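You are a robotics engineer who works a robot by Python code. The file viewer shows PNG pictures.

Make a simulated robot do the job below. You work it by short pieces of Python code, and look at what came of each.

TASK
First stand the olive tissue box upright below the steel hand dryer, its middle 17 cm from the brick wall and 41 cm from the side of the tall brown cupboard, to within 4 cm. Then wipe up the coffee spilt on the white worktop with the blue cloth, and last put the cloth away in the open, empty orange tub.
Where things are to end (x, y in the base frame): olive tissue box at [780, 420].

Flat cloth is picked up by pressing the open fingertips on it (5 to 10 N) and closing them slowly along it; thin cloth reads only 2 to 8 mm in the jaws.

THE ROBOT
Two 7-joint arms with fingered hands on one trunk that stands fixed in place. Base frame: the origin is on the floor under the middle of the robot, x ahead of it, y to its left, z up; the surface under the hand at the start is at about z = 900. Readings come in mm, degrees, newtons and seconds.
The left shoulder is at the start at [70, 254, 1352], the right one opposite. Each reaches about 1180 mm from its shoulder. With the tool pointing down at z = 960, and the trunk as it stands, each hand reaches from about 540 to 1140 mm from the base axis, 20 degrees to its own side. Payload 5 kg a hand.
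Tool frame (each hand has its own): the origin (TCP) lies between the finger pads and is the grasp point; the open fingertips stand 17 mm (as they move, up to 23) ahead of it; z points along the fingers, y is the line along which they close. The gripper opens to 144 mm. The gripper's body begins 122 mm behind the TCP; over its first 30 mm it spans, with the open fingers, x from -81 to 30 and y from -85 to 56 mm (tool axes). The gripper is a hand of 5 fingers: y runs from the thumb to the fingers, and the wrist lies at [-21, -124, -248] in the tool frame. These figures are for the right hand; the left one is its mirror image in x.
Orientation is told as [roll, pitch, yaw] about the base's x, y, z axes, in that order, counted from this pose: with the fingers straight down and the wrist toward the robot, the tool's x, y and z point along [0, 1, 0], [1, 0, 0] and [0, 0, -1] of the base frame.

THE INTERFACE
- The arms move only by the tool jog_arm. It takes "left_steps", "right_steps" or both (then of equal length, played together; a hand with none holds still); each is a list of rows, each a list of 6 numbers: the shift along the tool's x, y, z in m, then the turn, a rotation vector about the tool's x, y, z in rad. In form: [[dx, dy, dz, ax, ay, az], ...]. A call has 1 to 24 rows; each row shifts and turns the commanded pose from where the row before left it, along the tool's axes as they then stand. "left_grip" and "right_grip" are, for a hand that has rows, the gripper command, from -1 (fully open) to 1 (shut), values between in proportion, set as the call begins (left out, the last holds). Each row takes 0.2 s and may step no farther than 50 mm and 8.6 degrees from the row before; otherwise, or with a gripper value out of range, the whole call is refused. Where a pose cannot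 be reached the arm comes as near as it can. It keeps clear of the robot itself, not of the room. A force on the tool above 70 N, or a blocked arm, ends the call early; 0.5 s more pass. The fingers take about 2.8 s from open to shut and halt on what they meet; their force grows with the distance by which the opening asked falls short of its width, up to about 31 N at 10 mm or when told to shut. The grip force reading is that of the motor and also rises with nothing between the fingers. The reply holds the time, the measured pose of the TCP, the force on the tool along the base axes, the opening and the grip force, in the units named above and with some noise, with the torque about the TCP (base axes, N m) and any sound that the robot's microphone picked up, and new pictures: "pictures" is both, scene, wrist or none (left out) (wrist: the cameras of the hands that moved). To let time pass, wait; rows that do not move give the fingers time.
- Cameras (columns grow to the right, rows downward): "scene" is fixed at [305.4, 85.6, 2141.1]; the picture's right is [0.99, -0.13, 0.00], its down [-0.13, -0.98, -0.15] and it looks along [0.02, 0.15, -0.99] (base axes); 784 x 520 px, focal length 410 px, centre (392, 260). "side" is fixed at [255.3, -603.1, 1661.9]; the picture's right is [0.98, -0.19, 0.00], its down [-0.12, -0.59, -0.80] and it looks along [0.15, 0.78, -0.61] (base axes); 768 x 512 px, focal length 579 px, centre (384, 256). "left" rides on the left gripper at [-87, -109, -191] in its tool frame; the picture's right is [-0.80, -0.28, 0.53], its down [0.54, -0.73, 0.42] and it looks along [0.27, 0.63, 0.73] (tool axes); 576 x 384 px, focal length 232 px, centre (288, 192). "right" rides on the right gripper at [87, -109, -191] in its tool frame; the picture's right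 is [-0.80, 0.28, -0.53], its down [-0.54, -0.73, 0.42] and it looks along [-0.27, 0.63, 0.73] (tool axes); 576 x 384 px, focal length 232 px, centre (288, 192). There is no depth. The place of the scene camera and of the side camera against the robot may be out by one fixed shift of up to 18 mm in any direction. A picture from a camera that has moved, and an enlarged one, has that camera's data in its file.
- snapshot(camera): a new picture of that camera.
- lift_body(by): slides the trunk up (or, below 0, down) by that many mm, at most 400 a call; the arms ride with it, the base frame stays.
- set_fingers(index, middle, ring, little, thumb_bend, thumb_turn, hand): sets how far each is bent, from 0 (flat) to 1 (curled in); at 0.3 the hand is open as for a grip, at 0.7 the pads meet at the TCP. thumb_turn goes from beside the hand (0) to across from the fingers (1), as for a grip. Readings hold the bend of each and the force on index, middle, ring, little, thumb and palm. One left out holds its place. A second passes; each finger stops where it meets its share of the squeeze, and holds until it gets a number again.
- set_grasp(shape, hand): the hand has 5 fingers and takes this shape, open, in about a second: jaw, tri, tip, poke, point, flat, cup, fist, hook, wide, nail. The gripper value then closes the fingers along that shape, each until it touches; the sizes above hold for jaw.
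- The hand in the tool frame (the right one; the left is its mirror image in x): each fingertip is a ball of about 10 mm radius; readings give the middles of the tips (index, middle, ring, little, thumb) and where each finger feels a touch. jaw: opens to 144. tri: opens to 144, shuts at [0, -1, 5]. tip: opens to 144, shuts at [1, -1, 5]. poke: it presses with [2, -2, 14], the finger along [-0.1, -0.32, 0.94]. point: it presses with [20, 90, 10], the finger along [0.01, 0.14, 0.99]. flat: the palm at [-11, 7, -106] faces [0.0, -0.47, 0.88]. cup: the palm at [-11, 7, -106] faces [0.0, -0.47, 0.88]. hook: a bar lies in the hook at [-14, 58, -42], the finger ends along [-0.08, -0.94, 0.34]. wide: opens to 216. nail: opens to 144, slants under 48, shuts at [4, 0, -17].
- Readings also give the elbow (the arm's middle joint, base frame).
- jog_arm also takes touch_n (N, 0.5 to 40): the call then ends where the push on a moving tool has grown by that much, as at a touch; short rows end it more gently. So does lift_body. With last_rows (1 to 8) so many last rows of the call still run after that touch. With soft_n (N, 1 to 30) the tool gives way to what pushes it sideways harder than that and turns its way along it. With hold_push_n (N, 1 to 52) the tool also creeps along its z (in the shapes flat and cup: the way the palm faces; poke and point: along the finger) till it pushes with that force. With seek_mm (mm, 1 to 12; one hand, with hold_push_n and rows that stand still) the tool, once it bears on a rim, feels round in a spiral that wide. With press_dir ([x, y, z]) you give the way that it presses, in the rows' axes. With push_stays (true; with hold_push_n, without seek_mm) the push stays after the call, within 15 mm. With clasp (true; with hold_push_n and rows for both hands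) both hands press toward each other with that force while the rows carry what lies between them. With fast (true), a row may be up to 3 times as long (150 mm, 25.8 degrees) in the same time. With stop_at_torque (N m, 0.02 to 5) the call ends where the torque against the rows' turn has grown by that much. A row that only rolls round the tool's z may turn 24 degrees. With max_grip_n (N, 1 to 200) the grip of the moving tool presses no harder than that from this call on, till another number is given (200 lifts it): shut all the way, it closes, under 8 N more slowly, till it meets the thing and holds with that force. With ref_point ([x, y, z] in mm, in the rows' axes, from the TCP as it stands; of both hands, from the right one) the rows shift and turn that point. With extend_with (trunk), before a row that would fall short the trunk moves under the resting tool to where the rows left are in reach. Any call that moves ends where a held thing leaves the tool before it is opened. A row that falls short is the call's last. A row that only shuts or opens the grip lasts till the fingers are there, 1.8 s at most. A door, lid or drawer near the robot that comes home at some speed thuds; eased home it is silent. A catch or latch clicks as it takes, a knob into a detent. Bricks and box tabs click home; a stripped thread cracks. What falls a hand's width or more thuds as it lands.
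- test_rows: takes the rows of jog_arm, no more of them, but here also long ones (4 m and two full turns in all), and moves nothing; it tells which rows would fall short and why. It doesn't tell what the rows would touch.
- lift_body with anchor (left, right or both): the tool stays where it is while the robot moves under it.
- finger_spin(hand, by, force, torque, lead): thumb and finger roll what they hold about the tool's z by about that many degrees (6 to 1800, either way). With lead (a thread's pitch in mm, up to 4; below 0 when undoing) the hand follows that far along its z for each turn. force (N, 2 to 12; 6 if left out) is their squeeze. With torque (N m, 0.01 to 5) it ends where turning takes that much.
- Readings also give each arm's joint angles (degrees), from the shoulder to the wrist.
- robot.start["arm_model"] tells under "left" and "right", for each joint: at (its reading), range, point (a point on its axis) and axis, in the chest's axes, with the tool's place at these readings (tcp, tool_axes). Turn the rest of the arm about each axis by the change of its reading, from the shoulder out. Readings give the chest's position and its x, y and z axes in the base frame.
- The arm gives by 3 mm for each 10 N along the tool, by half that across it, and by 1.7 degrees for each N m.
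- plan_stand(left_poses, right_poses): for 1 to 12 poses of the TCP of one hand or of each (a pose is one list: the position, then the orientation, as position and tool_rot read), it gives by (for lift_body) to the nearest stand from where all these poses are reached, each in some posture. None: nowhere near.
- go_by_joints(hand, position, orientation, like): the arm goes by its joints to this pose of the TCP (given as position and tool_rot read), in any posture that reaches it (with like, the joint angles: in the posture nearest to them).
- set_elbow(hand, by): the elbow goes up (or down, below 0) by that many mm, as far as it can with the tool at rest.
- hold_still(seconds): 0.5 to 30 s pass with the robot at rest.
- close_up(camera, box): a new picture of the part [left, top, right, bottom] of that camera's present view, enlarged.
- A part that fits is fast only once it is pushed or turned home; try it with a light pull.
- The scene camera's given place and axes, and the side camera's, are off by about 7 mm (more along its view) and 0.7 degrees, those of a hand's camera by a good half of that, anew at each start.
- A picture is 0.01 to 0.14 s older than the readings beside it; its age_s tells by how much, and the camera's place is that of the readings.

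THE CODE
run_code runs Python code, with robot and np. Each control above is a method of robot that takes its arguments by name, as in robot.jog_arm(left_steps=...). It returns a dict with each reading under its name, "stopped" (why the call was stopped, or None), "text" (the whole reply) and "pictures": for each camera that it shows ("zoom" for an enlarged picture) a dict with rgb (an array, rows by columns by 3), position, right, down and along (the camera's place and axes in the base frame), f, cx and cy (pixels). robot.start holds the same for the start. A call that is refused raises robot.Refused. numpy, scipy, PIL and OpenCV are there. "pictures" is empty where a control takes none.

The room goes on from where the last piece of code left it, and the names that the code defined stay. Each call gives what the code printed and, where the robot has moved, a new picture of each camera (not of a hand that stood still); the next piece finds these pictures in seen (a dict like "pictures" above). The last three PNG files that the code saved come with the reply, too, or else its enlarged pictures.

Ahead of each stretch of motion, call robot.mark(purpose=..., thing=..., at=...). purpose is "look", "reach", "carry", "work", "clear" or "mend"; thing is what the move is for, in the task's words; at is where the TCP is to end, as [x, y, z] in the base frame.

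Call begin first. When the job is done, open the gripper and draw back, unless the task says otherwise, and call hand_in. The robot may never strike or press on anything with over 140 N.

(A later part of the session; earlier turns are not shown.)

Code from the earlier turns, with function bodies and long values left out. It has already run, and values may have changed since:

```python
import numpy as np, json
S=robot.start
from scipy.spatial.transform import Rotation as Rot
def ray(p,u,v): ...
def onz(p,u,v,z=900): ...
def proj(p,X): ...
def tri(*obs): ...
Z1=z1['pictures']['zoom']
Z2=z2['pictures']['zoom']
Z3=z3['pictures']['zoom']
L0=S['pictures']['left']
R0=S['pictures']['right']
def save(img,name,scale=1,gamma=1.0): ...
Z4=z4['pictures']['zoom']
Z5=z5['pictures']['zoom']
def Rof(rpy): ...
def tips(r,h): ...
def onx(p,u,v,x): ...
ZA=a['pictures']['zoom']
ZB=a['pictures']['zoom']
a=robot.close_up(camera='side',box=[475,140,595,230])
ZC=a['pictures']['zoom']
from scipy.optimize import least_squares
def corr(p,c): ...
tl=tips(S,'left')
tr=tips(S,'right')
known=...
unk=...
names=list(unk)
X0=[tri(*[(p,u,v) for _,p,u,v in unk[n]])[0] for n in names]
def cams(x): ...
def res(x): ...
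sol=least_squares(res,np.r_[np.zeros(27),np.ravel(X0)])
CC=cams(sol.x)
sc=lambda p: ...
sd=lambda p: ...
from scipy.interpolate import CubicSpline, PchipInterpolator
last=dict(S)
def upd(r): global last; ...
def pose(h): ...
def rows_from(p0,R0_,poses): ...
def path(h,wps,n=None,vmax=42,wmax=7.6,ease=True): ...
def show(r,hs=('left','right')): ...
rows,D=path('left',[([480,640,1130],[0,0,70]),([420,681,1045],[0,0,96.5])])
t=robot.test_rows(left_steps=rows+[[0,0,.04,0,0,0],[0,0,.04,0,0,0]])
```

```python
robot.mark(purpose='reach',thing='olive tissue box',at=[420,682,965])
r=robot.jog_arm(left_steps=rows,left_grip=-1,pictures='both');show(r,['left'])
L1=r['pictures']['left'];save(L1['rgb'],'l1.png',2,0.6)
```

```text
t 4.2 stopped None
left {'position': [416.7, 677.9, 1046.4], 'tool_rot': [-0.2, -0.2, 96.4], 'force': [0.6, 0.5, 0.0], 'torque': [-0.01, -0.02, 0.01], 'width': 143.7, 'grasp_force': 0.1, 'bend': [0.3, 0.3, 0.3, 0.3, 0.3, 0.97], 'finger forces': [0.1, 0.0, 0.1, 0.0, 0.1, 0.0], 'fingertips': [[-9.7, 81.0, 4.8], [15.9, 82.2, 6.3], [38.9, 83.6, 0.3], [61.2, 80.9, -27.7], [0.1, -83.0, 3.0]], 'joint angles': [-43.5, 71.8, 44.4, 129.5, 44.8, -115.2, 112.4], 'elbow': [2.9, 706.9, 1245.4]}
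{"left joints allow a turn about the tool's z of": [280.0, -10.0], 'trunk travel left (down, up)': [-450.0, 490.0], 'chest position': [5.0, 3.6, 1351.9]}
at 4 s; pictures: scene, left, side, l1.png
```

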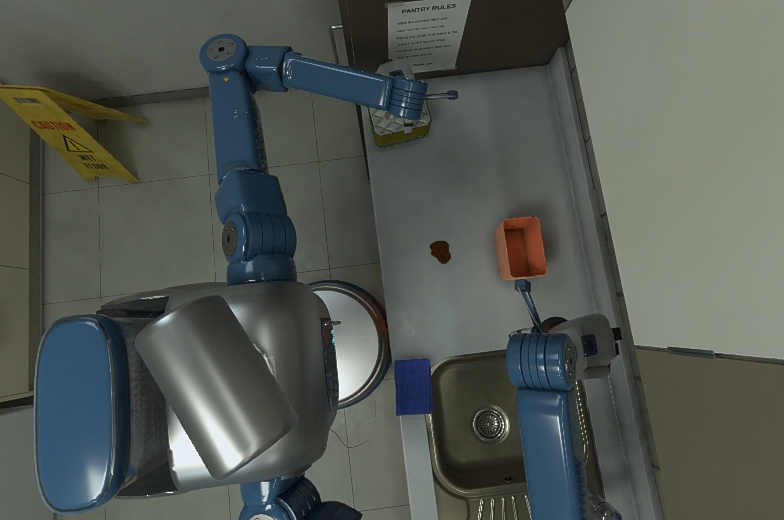

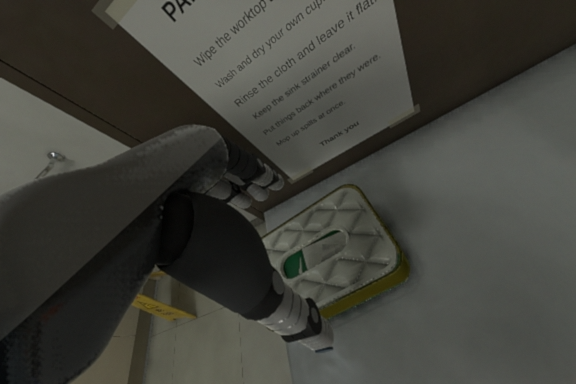

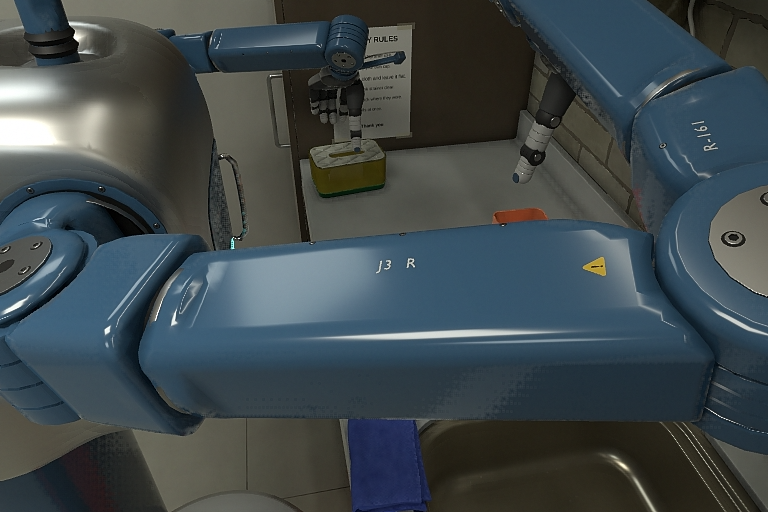

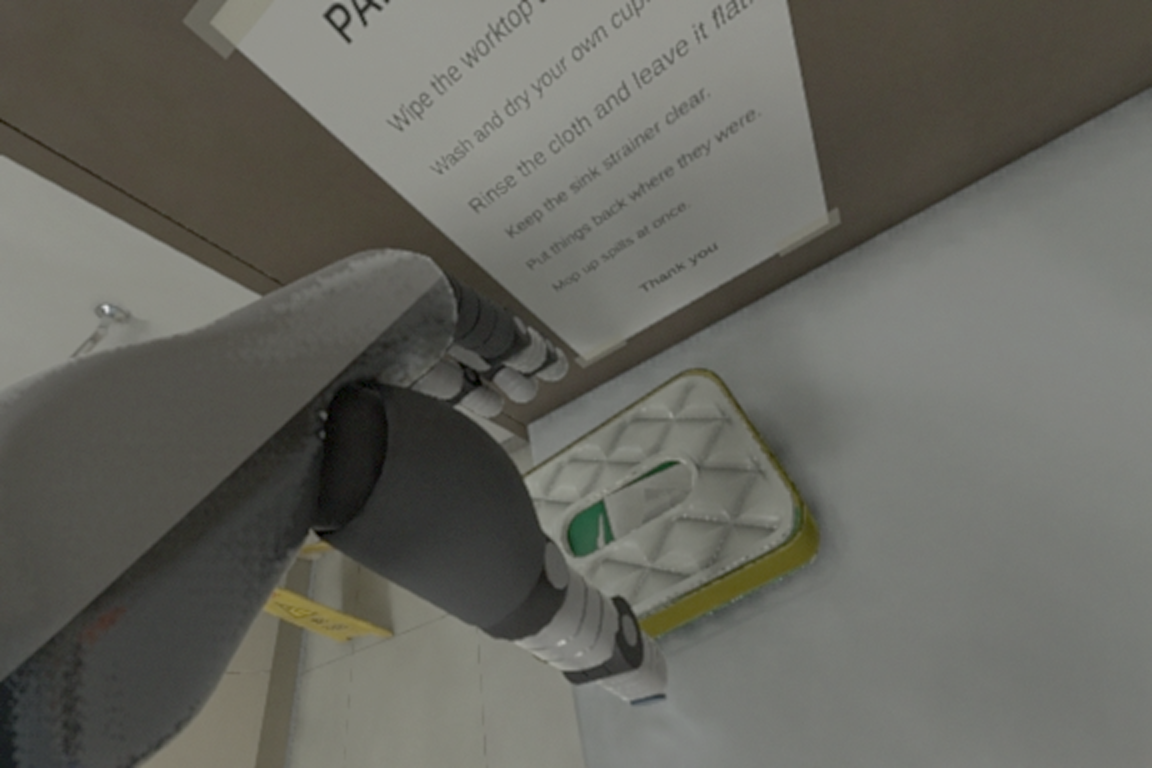

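```python
print('slotL',tri((L1,567/2,545/2),(sc(Z1),273,262),(sd(Z2),265,201)))
print('slotR',tri((L1,694/2,467/2),(sc(Z1),452,230),(sd(Z2),471,177)))
print('wcorner',tri((L1,528/2,425/2),(sc(Z1),126,98),(sd(Z2),100,226)))
for u,v in [(526,474),(680,373),(725,385),(800,497),(785,545),(642,619)]:print(onz(L1,u/2,v/2,985))
print('cupboard',onz(L1,528/2,425/2),onz(L1,1150/2,88/2))
rows,D=path('left',[([420,682,965],[0,0,96.5])],n=4)
print(robot.test_rows(left_steps=rows)['text'])
```

```text
slotL (array([371.3, 675.5, 989.1]), [2.8, 3.6, 1.2])
slotR (array([464. , 686.6, 985.9]), [2.5, 2.3, 1.3])
wcorner (array([304.8, 832.1, 903.4]), [2.8, 1.2, 2.4])
[346.  733.6 985. ]
[474.8 750.1 985. ]
[496.7 727.4 985. ]
[505.4 651.  985. ]
[489.  632.5 985. ]
[405.9 621.4 985. ]
cupboard [299.5 836.8 900. ] [811.6 837.4 900. ]
every row is in reach
left fingertips at the last pose, as now bent (base frame): [[420.0, 765.0, 960.0], [395.0, 763.0, 959.0], [372.0, 761.0, 965.0], [350.0, 756.0, 992.0], [430.0, 601.0, 963.0]]
at 4 s; pictures: scene, side
```

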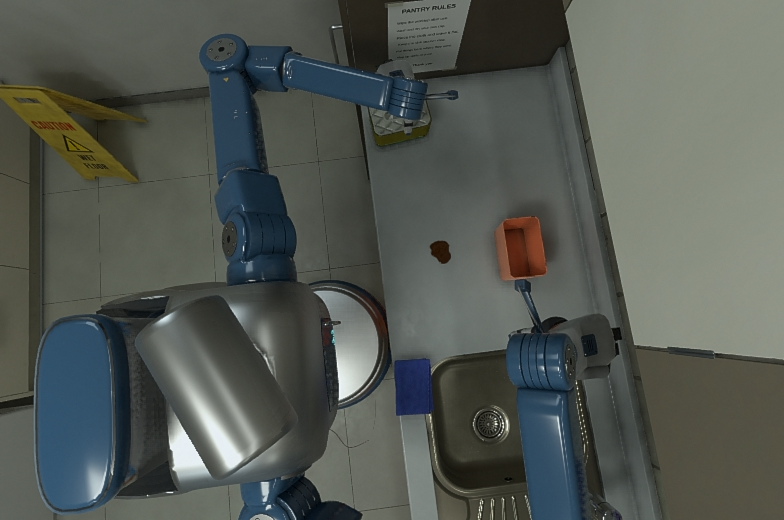

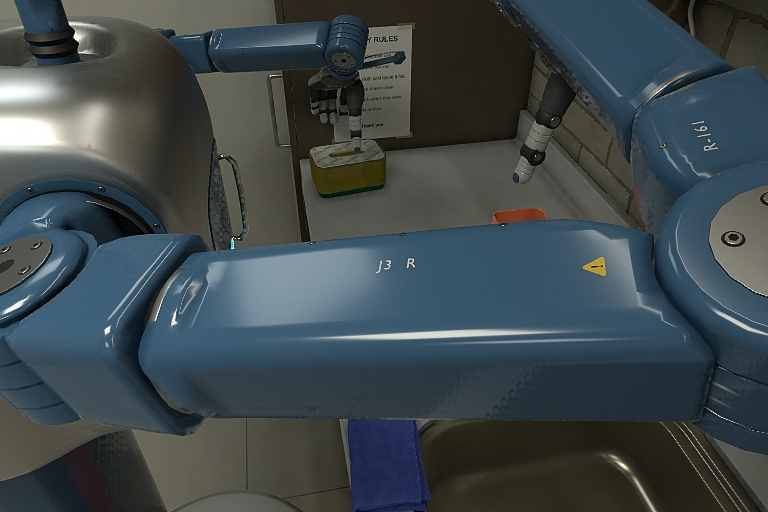

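```python
rows,D=path('left',[([419.5,681,965],[0,0,97])],n=5)
r=robot.jog_arm(left_steps=rows,pictures='wrist');show(r,['left'])
L2=r['pictures']['left']
if r['stopped'] is None and abs(r['left_force'][2])<6 and np.linalg.norm(np.array(r['left_position'])-[420,682,965])<7:
    r=robot.jog_arm(left_steps=[[0]*6],left_grip=1,max_grip_n=22,pictures='both');show(r,['left'])
    L3=r['pictures']['left'];save(L3['rgb'],'l3.png',2,0.6)
    a=robot.close_up(camera='side',box=[280,90,430,210]);save(a['pictures']['zoom']['rgb'],'s3.png',1,0.6)
```

```text
t 5.6 stopped None
left {'position': [420.0, 682.4, 964.8], 'tool_rot': [0.3, 0.0, 97.3], 'force': [0.1, 0.0, 0.3], 'torque': [-0.04, 0.01, -0.02], 'width': 143.7, 'grasp_force': 0.0, 'bend': [0.3, 0.3, 0.3, 0.3, 0.3, 0.97], 'finger forces': [0.1, 0.1, 0.0, 0.0, 0.1, 0.0], 'fingertips': [[-9.7, 81.0, 4.8], [15.9, 82.2, 6.3], [38.9, 83.6, 0.3], [61.2, 80.9, -27.7], [0.1, -83.0, 3.0]], 'joint angles': [-45.5, 73.0, 34.5, 125.9, 41.2, -106.6, 118.6], 'elbow': [5.2, 706.6, 1251.9]}
{"left joints allow a turn about the tool's z of": [280.0, -50.0], 'trunk travel left (down, up)': [-450.0, 490.0], 'chest position': [5.2, 3.3, 1351.7]}
t 6.5 stopped None
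left {'position': [419.9, 682.3, 964.4], 'tool_rot': [0.2, 0.0, 97.3], 'force': [-0.7, -0.2, -0.6], 'mean force': [0.32, 0.2, 0.37], 'torque': [-0.03, -0.04, -0.01], 'width': 127.0, 'grasp_force': 0.1, 'bend': [0.31, 0.36, 0.36, 0.35, 0.35, 0.98], 'finger forces': [0.1, 0.0, 0.0, 0.1, 0.0, 0.0], 'fingertips': [[-8.9, 79.9, 4.9], [15.5, 70.7, 5.1], [39.2, 71.4, 0.3], [60.7, 73.9, -22.7], [0.4, -73.5, 4.2]], 'joint angles': [-45.5, 72.9, 34.4, 125.9, 41.1, -106.6, 118.6], 'elbow': [5.2, 706.6, 1251.9]}
{"left joints allow a turn about the tool's z of": [280.0, -50.0], 'trunk travel left (down, up)': [-450.0, 490.0], 'chest position': [5.1, 3.2, 1351.7]}
at 7 s; pictures: scene, left, side, l3.png, s3.png
```

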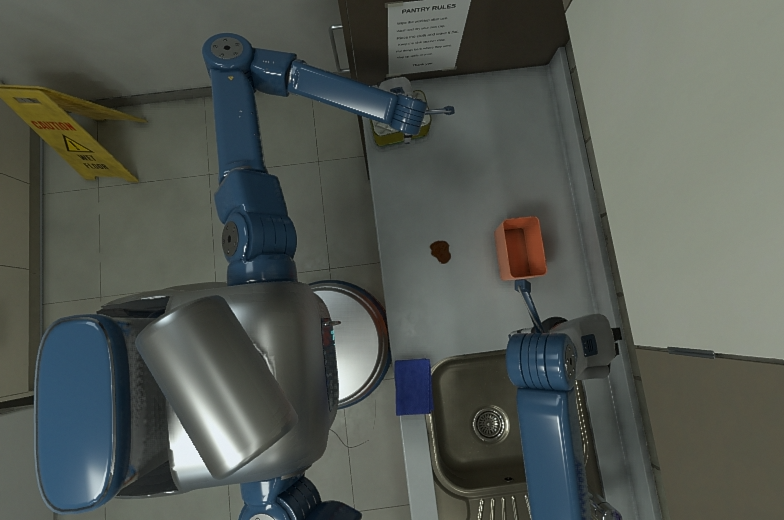

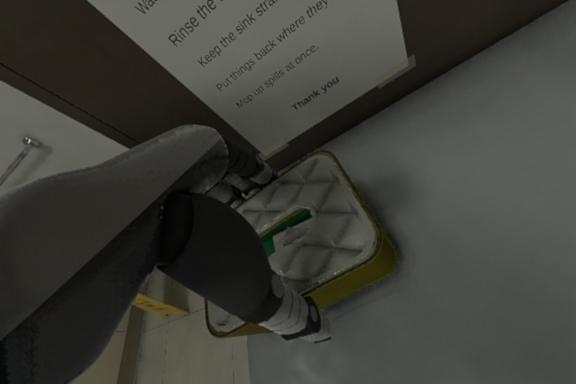

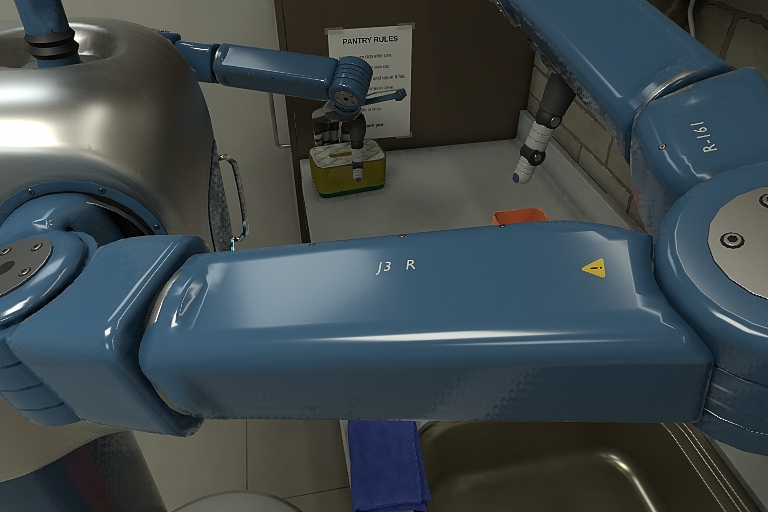

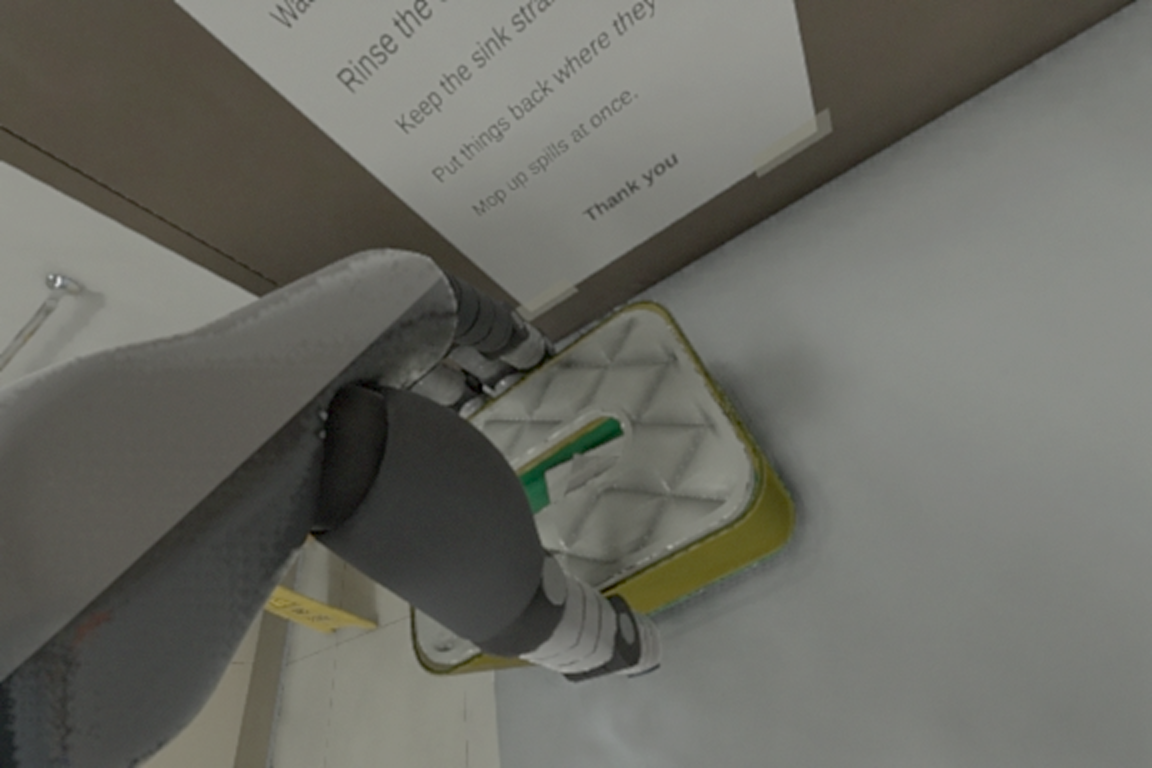

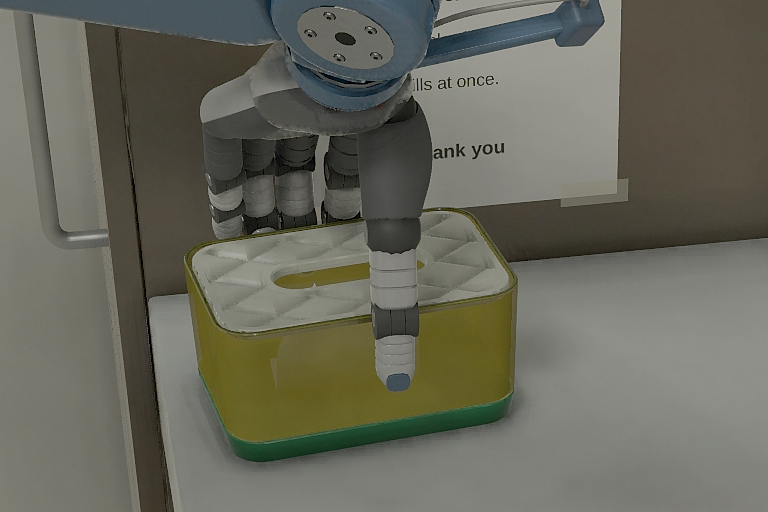

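```python
r=robot.hold_still(seconds=0.6);show(r,['left']);print(r['text'])
```

```text
t 7.2 stopped None
left {'position': [420.0, 682.3, 965.0], 'tool_rot': [0.3, -0.1, 97.2], 'force': [0.6, -0.3, 1.2], 'mean force': [-0.09, 0.25, 0.6], 'torque': [-0.03, 0.03, -0.04], 'width': 126.8, 'grasp_force': 22.1, 'bend': [0.34, 0.38, 0.39, 0.39, 0.34, 0.97], 'finger forces': [11.1, 3.8, 1.3, 4.5, 20.8, 0.1], 'fingertips': [[-7.9, 73.8, 7.4], [15.8, 66.3, 5.1], [38.8, 67.8, 0.0], [61.6, 67.6, -19.8], [-2.6, -72.6, 5.1]], 'touch': [[-10.3, 60.3, -22.0], [15.7, 59.0, 5.0], [39.6, 59.7, 0.2], [61.5, 58.6, -20.6], [-2.4, -60.3, -22.0]], 'joint angles': [-45.6, 73.0, 34.5, 125.9, 41.1, -106.6, 118.5], 'elbow': [5.2, 706.6, 1251.9]}
{'trunk travel left (down, up)': [-450.0, 490.0], 'chest position': [5.0, 3.1, 1351.7]}
time: 7.2
left_position: [420.0, 682.3, 965.0]
left_tool_rot: [0.3, -0.1, 97.2]
left_force: [0.6, -0.3, 1.2]
left_mean force: [-0.09, 0.25, 0.6]
left_torque: [-0.03, 0.03, -0.04]
left_width: 126.8
left_grasp_force: 22.1
left_shape: jaw
left_bend: [0.34, 0.38, 0.39, 0.39, 0.34, 0.97]
left_finger forces: [11.1, 3.8, 1.3, 4.5, 20.8, 0.1]
left_fingertips: [[-7.9, 73.8, 7.4], [15.8, 66.3, 5.1], [38.8, 67.8, 0.0], [61.6, 67.6, -19.8], [-2.6, -72.6, 5.1]]
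left_touch: [[-10.3, 60.3, -22.0], [15.7, 59.0, 5.0], [39.6, 59.7, 0.2], [61.5, 58.6, -20.6], [-2.4, -60.3, -22.0]]
left_joint angles: [-45.6, 73.0, 34.5, 125.9, 41.1, -106.6, 118.5]
left_elbow: [5.2, 706.6, 1251.9]
right_position: [645.8, 6.3, 1285.3]
right_tool_rot: [-0.1, 0.1, 0.1]
right_force: [0.8, 0.7, 0.1]
right_mean force: [0.39, 0.08, 0.14]
right_torque: [-0.04, -0.02, -0.01]
right_width: 143.8
right_grasp_force: 0.1
right_shape: jaw
right_bend: [0.3, 0.3, 0.3, 0.3, 0.3, 0.97]
right_finger forces: [0.0, 0.1, 0.0, 0.0, 0.0, 0.1]
right_fingertips: [[9.3, 81.2, 5.3], [-16.2, 81.9, 6.0], [-38.8, 82.8, -0.3], [-61.0, 79.4, -26.0], [0.0, -82.7, 3.3]]
right_joint angles: [104.9, 28.2, -81.5, 116.0, -108.7, 96.3, -94.7]
right_elbow: [482.3, -445.5, 1466.3]
trunk travel left (down, up): [-450.0, 490.0]
chest position: [5.0, 3.1, 1351.7]
chest axes: [[1.0, 0.0, -0.004], [0.0, 1.0, -0.0022], [0.004, 0.0022, 1.0]]
at 7 s; pictures: scene, side
```

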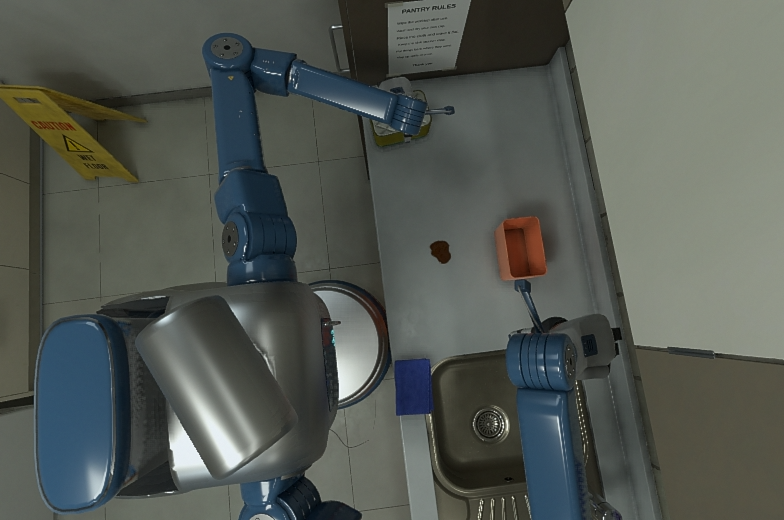

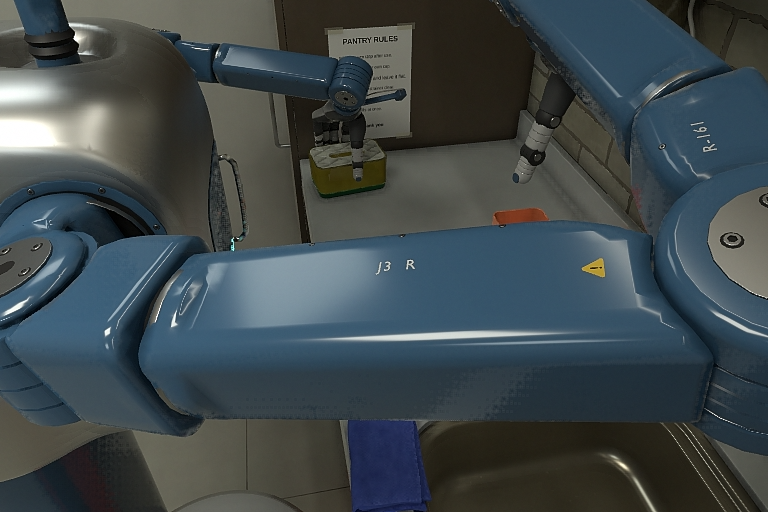

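```python
robot.mark(purpose='carry',thing='olive tissue box',at=[780,420,965])
rows,D=path('left',[([423,679,997],[0,0,97])],n=4)
r=robot.jog_arm(left_steps=rows,pictures='wrist');show(r,['left'])
L4=r['pictures']['left'];save(L4['rgb'],'l4.png',2,0.6)
a=robot.close_up(camera='side',box=[280,80,430,200]);save(a['pictures']['zoom']['rgb'],'s4.png',1,0.6)
```

```text
t 8.4 stopped None
left {'position': [424.1, 677.7, 998.2], 'tool_rot': [0.0, 0.1, 97.1], 'force': [0.6, 0.3, -2.3], 'torque': [-0.03, -0.03, -0.01], 'width': 125.8, 'grasp_force': 22.5, 'bend': [0.36, 0.39, 0.39, 0.39, 0.34, 0.98], 'finger forces': [10.2, 7.0, 4.4, 2.3, 23.2, 0.1], 'fingertips': [[-8.4, 71.2, 6.1], [15.4, 66.0, 6.2], [40.5, 65.4, 0.4], [61.6, 67.6, -19.8], [-0.2, -71.8, 4.3]], 'touch': [[-9.7, 60.7, -21.7], [16.1, 58.7, 4.2], [38.8, 59.0, -0.6], [61.4, 60.2, -21.3], [-1.9, -59.7, -22.2]], 'joint angles': [-43.7, 72.7, 37.5, 127.2, 42.9, -110.2, 116.6], 'elbow': [5.9, 708.3, 1246.2]}
{"left joints allow a turn about the tool's z of": [280.0, -50.0], 'trunk travel left (down, up)': [-450.0, 490.0], 'chest position': [5.3, 3.4, 1351.7]}
at 8 s; pictures: scene, left, side, l4.png, s4.png
```

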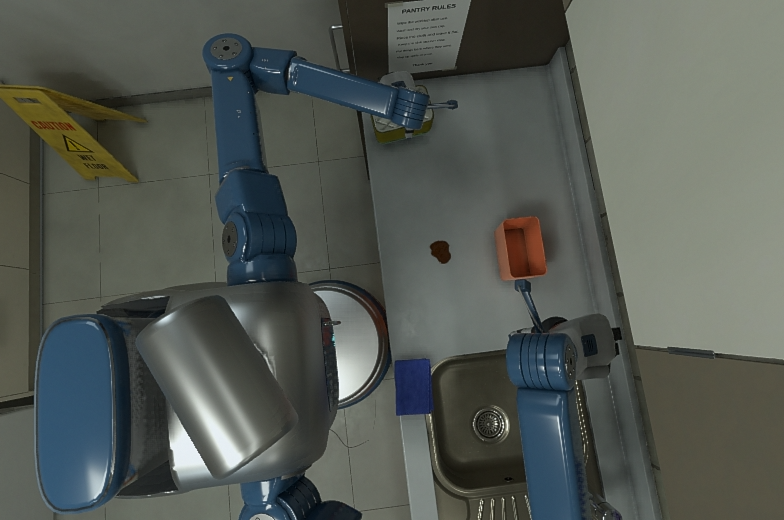

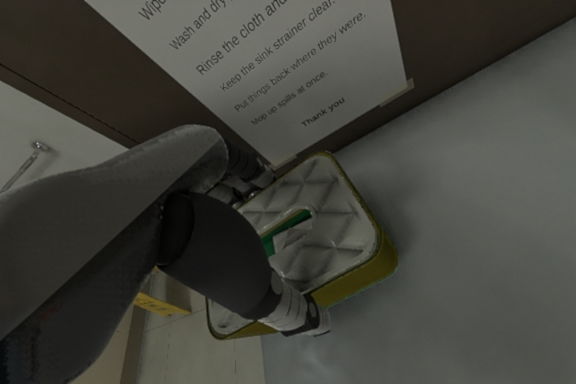

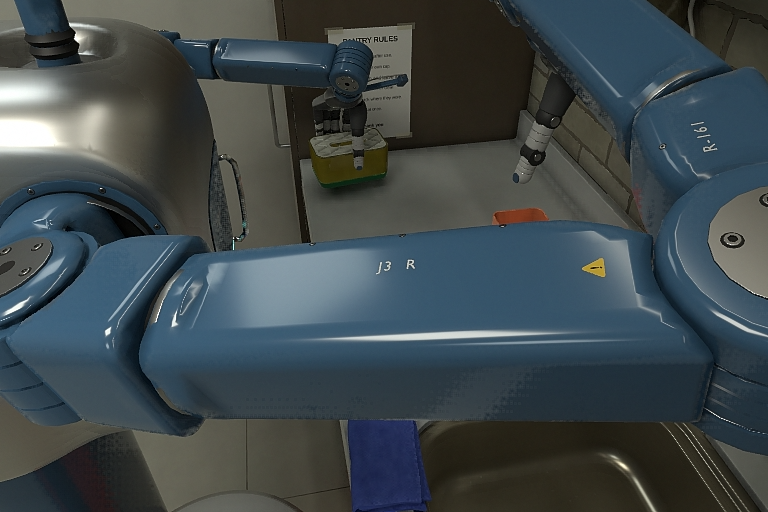

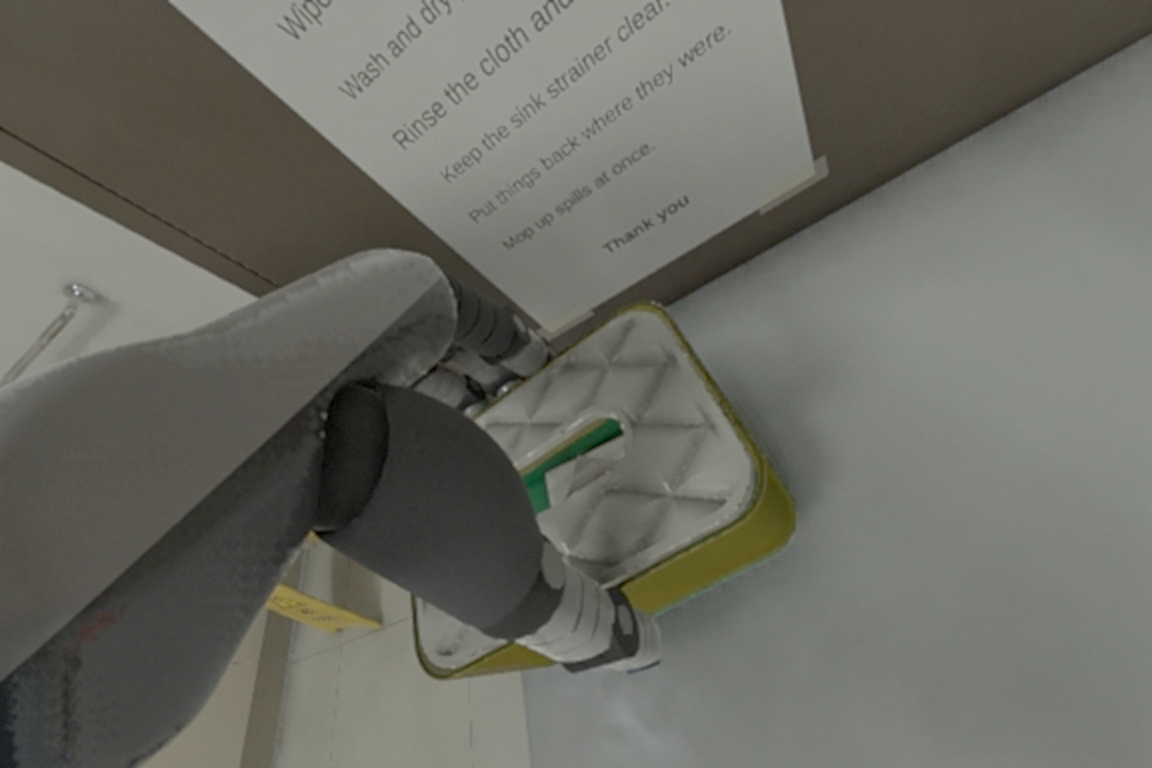

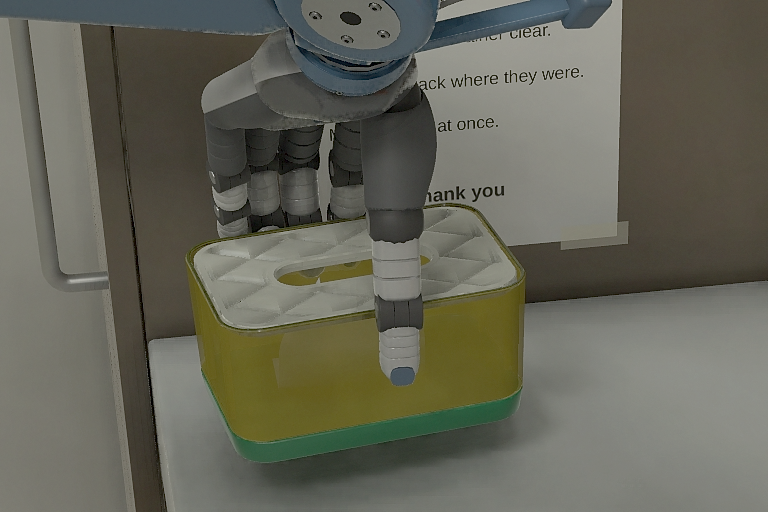

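```python
rows,D=path('left',[([560,580,1008],[0,0,50]),([705,462,1000],[0,0,4])],vmax=35,wmax=7)
print(len(rows),robot.test_rows(left_steps=rows)['text'])
r=robot.jog_arm(left_steps=rows,pictures='wrist');show(r,['left'])
L5=r['pictures']['left'];save(L5['rgb'],'l5.png',2,0.6)
```

```text
15 every row is in reach
left fingertips at the last pose, as now bent (base frame): [[775.0, 460.0, 994.0], [768.0, 483.0, 995.0], [766.0, 506.0, 1001.0], [767.0, 528.0, 1021.0], [631.0, 458.0, 995.0]]
t 11.9 stopped None
left {'position': [701.8, 462.7, 1000.5], 'tool_rot': [0.2, 0.1, 3.8], 'force': [0.3, 0.7, -2.0], 'torque': [-0.03, -0.04, 0.01], 'width': 126.5, 'grasp_force': 22.4, 'bend': [0.35, 0.39, 0.39, 0.39, 0.34, 0.98], 'finger forces': [10.3, 6.7, 3.3, 2.5, 21.6, 0.0], 'fingertips': [[-9.1, 72.0, 7.1], [15.0, 66.8, 5.7], [38.6, 66.7, 1.6], [61.6, 67.6, -19.8], [-0.2, -71.8, 4.3]], 'touch': [[-10.8, 59.6, -21.7], [15.7, 59.2, 5.3], [38.6, 59.0, 0.4], [61.0, 60.1, -21.7], [-0.6, -59.9, -21.6]], 'joint angles': [-50.5, 113.7, 27.9, 113.2, 55.1, -38.9, 67.6], 'elbow': [245.5, 675.9, 1455.7]}
{"left joints allow a turn about the tool's z of": [20.0, -140.0], 'trunk travel left (down, up)': [-450.0, 490.0], 'chest position': [7.1, 2.3, 1351.6]}
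at 12 s; pictures: scene, left, side, l5.png
```

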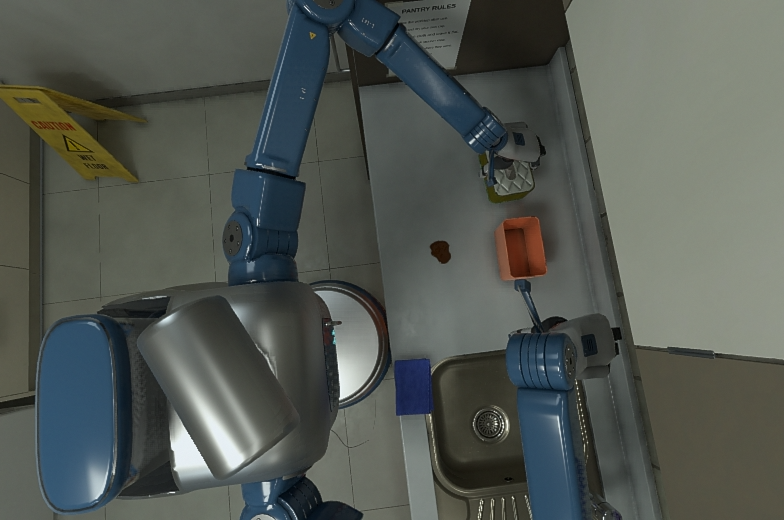

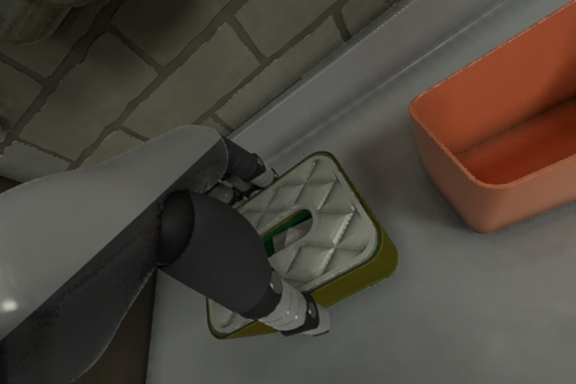

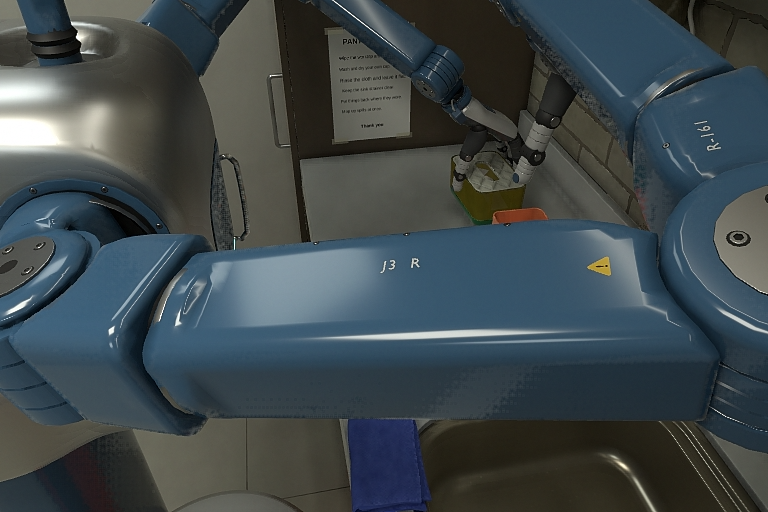

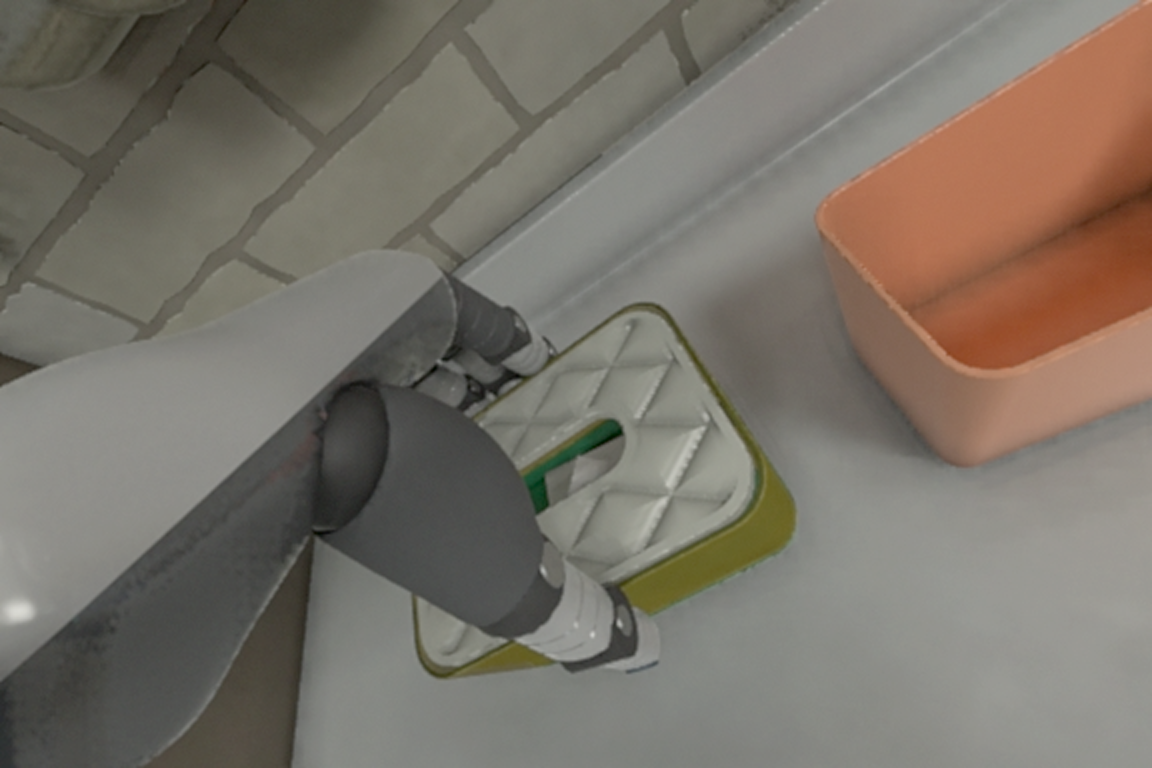

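```python
print('cam',L5['position'])
for x in [800,850,900,950]:print(x,onx(L5,70/2,85/2,x),onx(L5,0,88/2,x),onx(L5,150/2,14/2,x))
print('tubFL',tri((L5,820/2,213/2),(L0,891/2,296/2),(R0,194/2,298/2)))
print('tubNL',tri((L5,975/2,374/2),(L0,975/2,369/2),(R0,96/2,370/2)))
print('tub left rim',onz(L5,870/2,283/2,1010),onz(L5,930/2,347/2,1010))
print('brick joint',tri((L5,692/2,83/2),(L0,787/2,200/2)),tri((L5,526/2,124/2),(L0,760/2,115/2)))
print('splash foot',onz(L5,1000/2,5/2),onz(L5,720/2,200/2))
# box in the hand
p,R=pose('left');zt=p[2]+22
for u,v in [(560,352),(625,309),(680,335),(752,440),(735,520),(620,580),(416,610),(417,640)]:print(R.T@(onz(L5,u/2,v/2,zt)-p))
```

```text
cam [ 599.9  366.7 1191.8]
800 [ 800.   497.1 1209.7] [ 800.   512.5 1220.7] [ 800.   459.9 1204.8]
850 [ 850.   529.7 1214.2] [ 850.   549.  1227.9] [ 850.   483.1 1208.1]
900 [ 900.   562.3 1218.7] [ 900.   585.4 1235.1] [ 900.   506.4 1211.3]
950 [ 950.   594.9 1223.1] [ 950.   621.9 1242.3] [ 950.   529.7 1214.6]
tubFL (array([ 764.9,  302.6, 1006.9]), [0.3, 0.4, 0.7])
tubNL (array([ 667.9,  304. , 1007.6]), [2.0, 0.9, 2.2])
tub left rim [ 715.9  309.1 1010. ] [ 680.4  309.7 1010. ]
brick joint (array([968.5, 289.9, 982.4]), [2.2, 2.2]) (array([ 838.6,  362.2, 1146.4]), [58.0, 58.0])
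splash foot [937.4  90.1 900. ] [932.9 312.4 900. ]
[-24.7  61.1 -22.2]
[-65.8  59.1 -22.3]
[-81.7  25.6 -22.3]
[-83.1 -34.3 -22.2]
[-63.4 -56.7 -22.1]
[-14.3 -56.7 -22. ]
[ 92.7 -25.  -21.6]
[ 93.4 -38.4 -21.6]
at 12 s; pictures: none, as the robot has not moved
```

```python
rows,D=path('left',[([758,428,991],[0,0,0.5]),([780,417,975],[0,0,0])],vmax=28)
r=robot.jog_arm(left_steps=rows);show(r,['left'])
if r['stopped'] is None:
    p,R=pose('left');d=np.array([779,417,p[2]])-p
    rows=rows_from(p,R,[(p+d*min(1,(i+1)/2)+[0,0,-3*(i+1)],R) for i in range(7)])
    r=robot.jog_arm(left_steps=rows,touch_n=3,pictures='both');show(r,['left'])
    L6=r['pictures']['left'];save(L6['rgb'],'l6.png',2,0.6)
```

```text
t 13.6 stopped None
left {'position': [783.0, 417.2, 975.2], 'tool_rot': [-0.5, -0.2, 0.1], 'force': [0.3, 1.4, -2.3], 'torque': [-0.04, -0.01, 0.0], 'width': 126.4, 'grasp_force': 22.1, 'bend': [0.35, 0.39, 0.39, 0.39, 0.34, 0.98], 'finger forces': [9.8, 6.6, 3.1, 3.5, 21.4, 0.1], 'fingertips': [[-9.2, 71.2, 6.8], [15.3, 65.9, 6.0], [38.6, 66.7, 1.6], [59.9, 67.6, -19.8], [-1.5, -72.0, 5.0]], 'touch': [[-11.6, 60.3, -21.4], [14.8, 59.2, 5.7], [38.6, 58.7, 1.2], [59.7, 58.6, -19.8], [-2.0, -59.7, -21.1]], 'joint angles': [-59.1, 127.6, 29.6, 102.2, 57.5, -28.9, 72.0], 'elbow': [344.8, 613.1, 1482.5]}
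{"left joints allow a turn about the tool's z of": [10.0, -80.0], 'trunk travel left (down, up)': [-450.0, 490.0], 'chest position': [7.5, 2.4, 1352.4]}
t 15.4 stopped stopped in row 6 (left hand): the force on the tool changed by as much as was asked; the commanded pose now lies on the row's line, as far along as the tool got
left {'position': [777.8, 417.8, 965.4], 'tool_rot': [-0.3, -0.4, 0.3], 'force': [-0.1, 0.4, -0.7], 'torque': [0.08, 0.03, -0.01], 'width': 124.4, 'grasp_force': 22.1, 'bend': [0.35, 0.39, 0.39, 0.39, 0.35, 0.99], 'finger forces': [9.3, 6.9, 3.7, 1.1, 20.6, 0.0], 'fingertips': [[-9.2, 71.2, 6.8], [15.8, 67.1, 6.2], [38.6, 66.7, 1.6], [60.9, 69.2, -20.6], [0.1, -69.5, 5.8]], 'touch': [[-10.7, 59.7, -21.4], [14.5, 59.2, 6.1], [39.2, 59.2, 0.2], [60.6, 60.8, -20.9], [-1.2, -60.3, -21.3]], 'joint angles': [-58.8, 128.8, 27.4, 102.6, 54.5, -27.7, 76.1], 'elbow': [345.1, 606.3, 1482.6]}
{"left joints allow a turn about the tool's z of": [20.0, -70.0], 'trunk travel left (down, up)': [-449.0, 491.0], 'chest position': [8.3, 3.0, 1350.5], 'stopped in row 6 (left hand)': "the force on the tool changed by as much as was asked; the commanded pose now lies on the row's line, as far along as the tool got"}
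at 15 s; pictures: scene, left, side, l6.png
```

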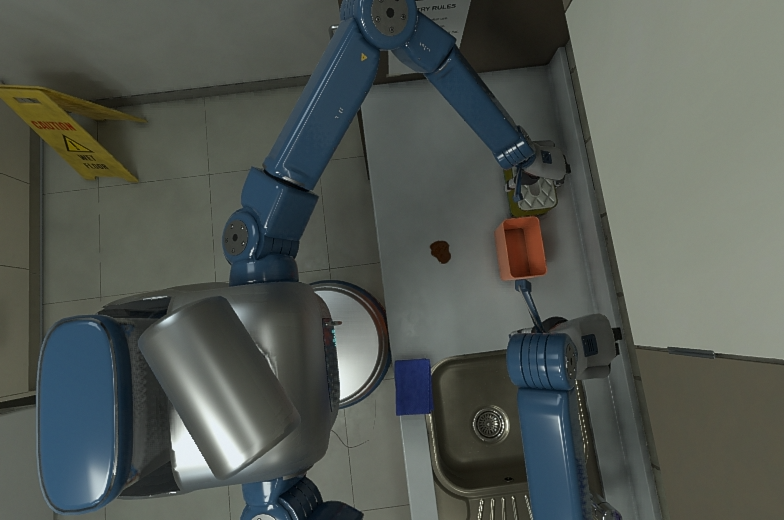

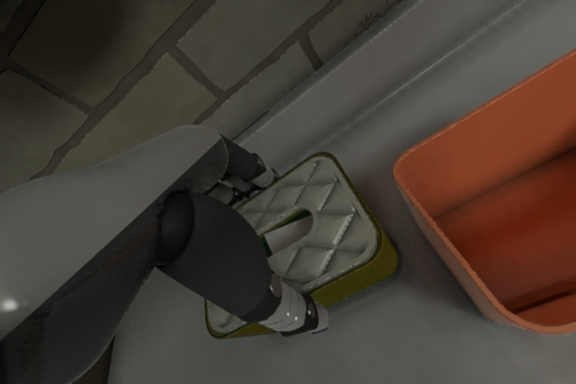

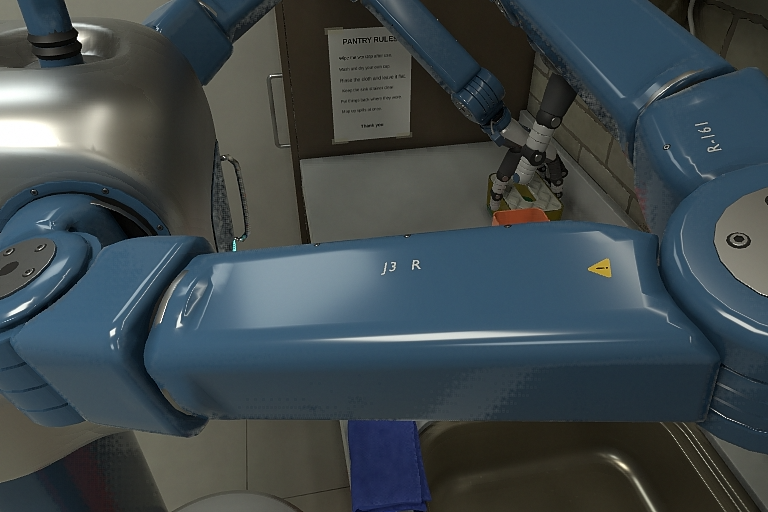

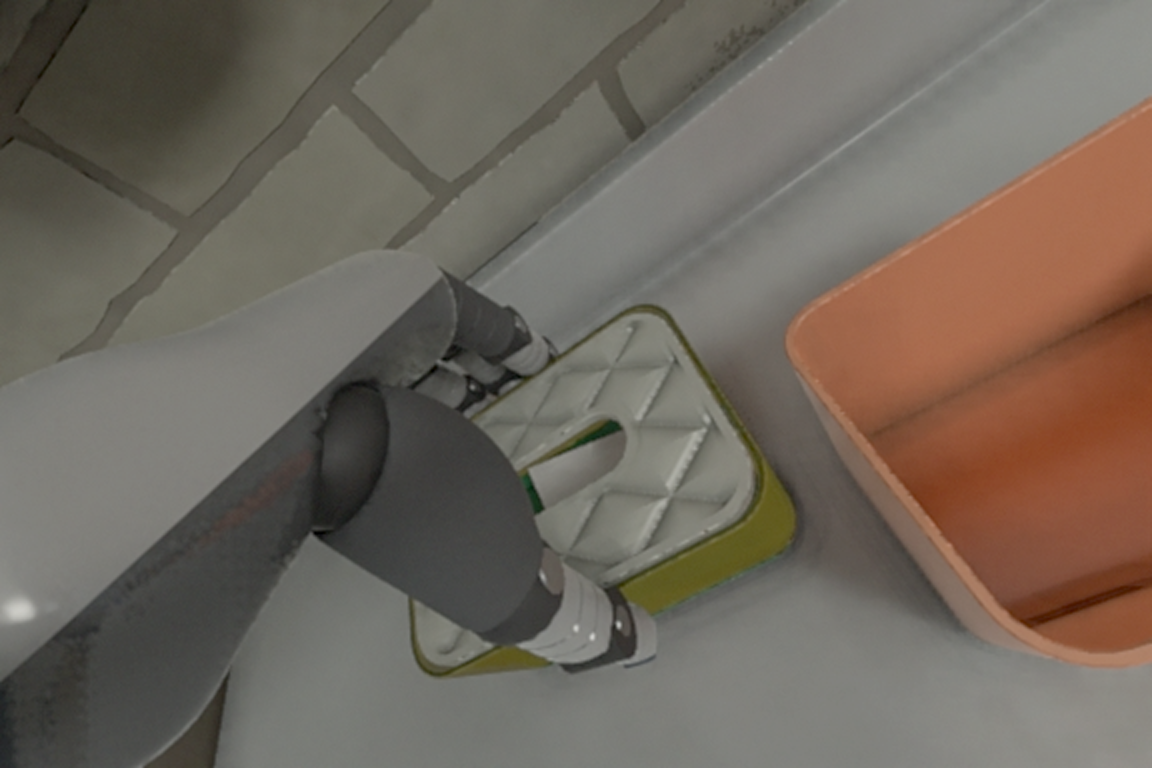

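```python
robot.mark(purpose='clear',thing='olive tissue box',at=[580,590,1120])
r=robot.jog_arm(left_steps=[[0]*6],left_grip=-1);show(r,['left'])
rows,D=path('left',[([777,418,1008],[0,0,0]),([745,438,1036],[0,0,1]),([580,590,1120],[0,0,10])],vmax=30)
print(D);t=robot.test_rows(left_steps=rows)['text'];print(t)
if r['left_width']>138 and 'every row' in t:
    r=robot.jog_arm(left_steps=rows,pictures='both');show(r,['left'])
    L7=r['pictures']['left'];save(L7['rgb'],'l7.png',2,0.6)
    a=robot.close_up(camera='scene',box=[410,150,630,296]);Z7=a['pictures']['zoom'];save(Z7['rgb'],'z7.png',1,0.7)
```

```text
t 19.7 stopped None
left {'position': [777.9, 416.6, 965.4], 'tool_rot': [-0.5, -0.4, 0.1], 'force': [-0.7, -0.4, -0.3], 'mean force': [-0.05, 0.1, 0.32], 'torque': [0.0, 0.01, -0.02], 'width': 134.8, 'grasp_force': 0.1, 'bend': [0.31, 0.3, 0.3, 0.31, 0.34, 0.97], 'finger forces': [0.0, 0.1, 0.1, 0.1, 0.0, 0.0], 'fingertips': [[-8.2, 81.9, 3.5], [16.1, 81.8, 6.4], [38.3, 83.0, 1.3], [61.4, 79.3, -25.9], [0.4, -82.8, 3.1]], 'joint angles': [-58.9, 128.6, 27.5, 102.7, 54.3, -27.6, 76.2], 'elbow': [348.9, 607.2, 1484.6]}
{"left joints allow a turn about the tool's z of": [20.0, -70.0], 'trunk travel left (down, up)': [-449.0, 491.0], 'chest position': [8.0, 3.0, 1350.6]}
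[[ 777.8  416.7  977.1   -0.3   -0.3    0. ]
 [ 777.3  417.5 1000.4   -0.    -0.     0. ]
 [ 765.1  425.3 1023.4    0.     0.     0.3]
 [ 743.4  439.2 1037.1    0.     0.     1.1]
 [ 722.7  454.4 1051.     0.     0.     1.9]
 [ 702.3  470.4 1064.3    0.     0.     2.8]
 [ 682.1  487.4 1076.8    0.     0.     3.7]
 [ 662.   505.2 1088.1    0.     0.     4.8]
 [ 642.   523.9 1098.3    0.     0.     5.9]
 [ 622.3  543.6 1106.9    0.     0.     7.1]
 [ 602.9  564.2 1113.9    0.     0.     8.4]
 [ 587.6  581.3 1118.3    0.     0.     9.4]
 [ 580.   590.  1120.     0.     0.    10. ]]
every row is in reach
left fingertips at the last pose, as now bent (base frame): [[662.0, 596.0, 1116.0], [658.0, 620.0, 1115.0], [655.0, 643.0, 1120.0], [647.0, 663.0, 1147.0], [498.0, 575.0, 1118.0]]
at 20 s; pictures: scene, left, side
```

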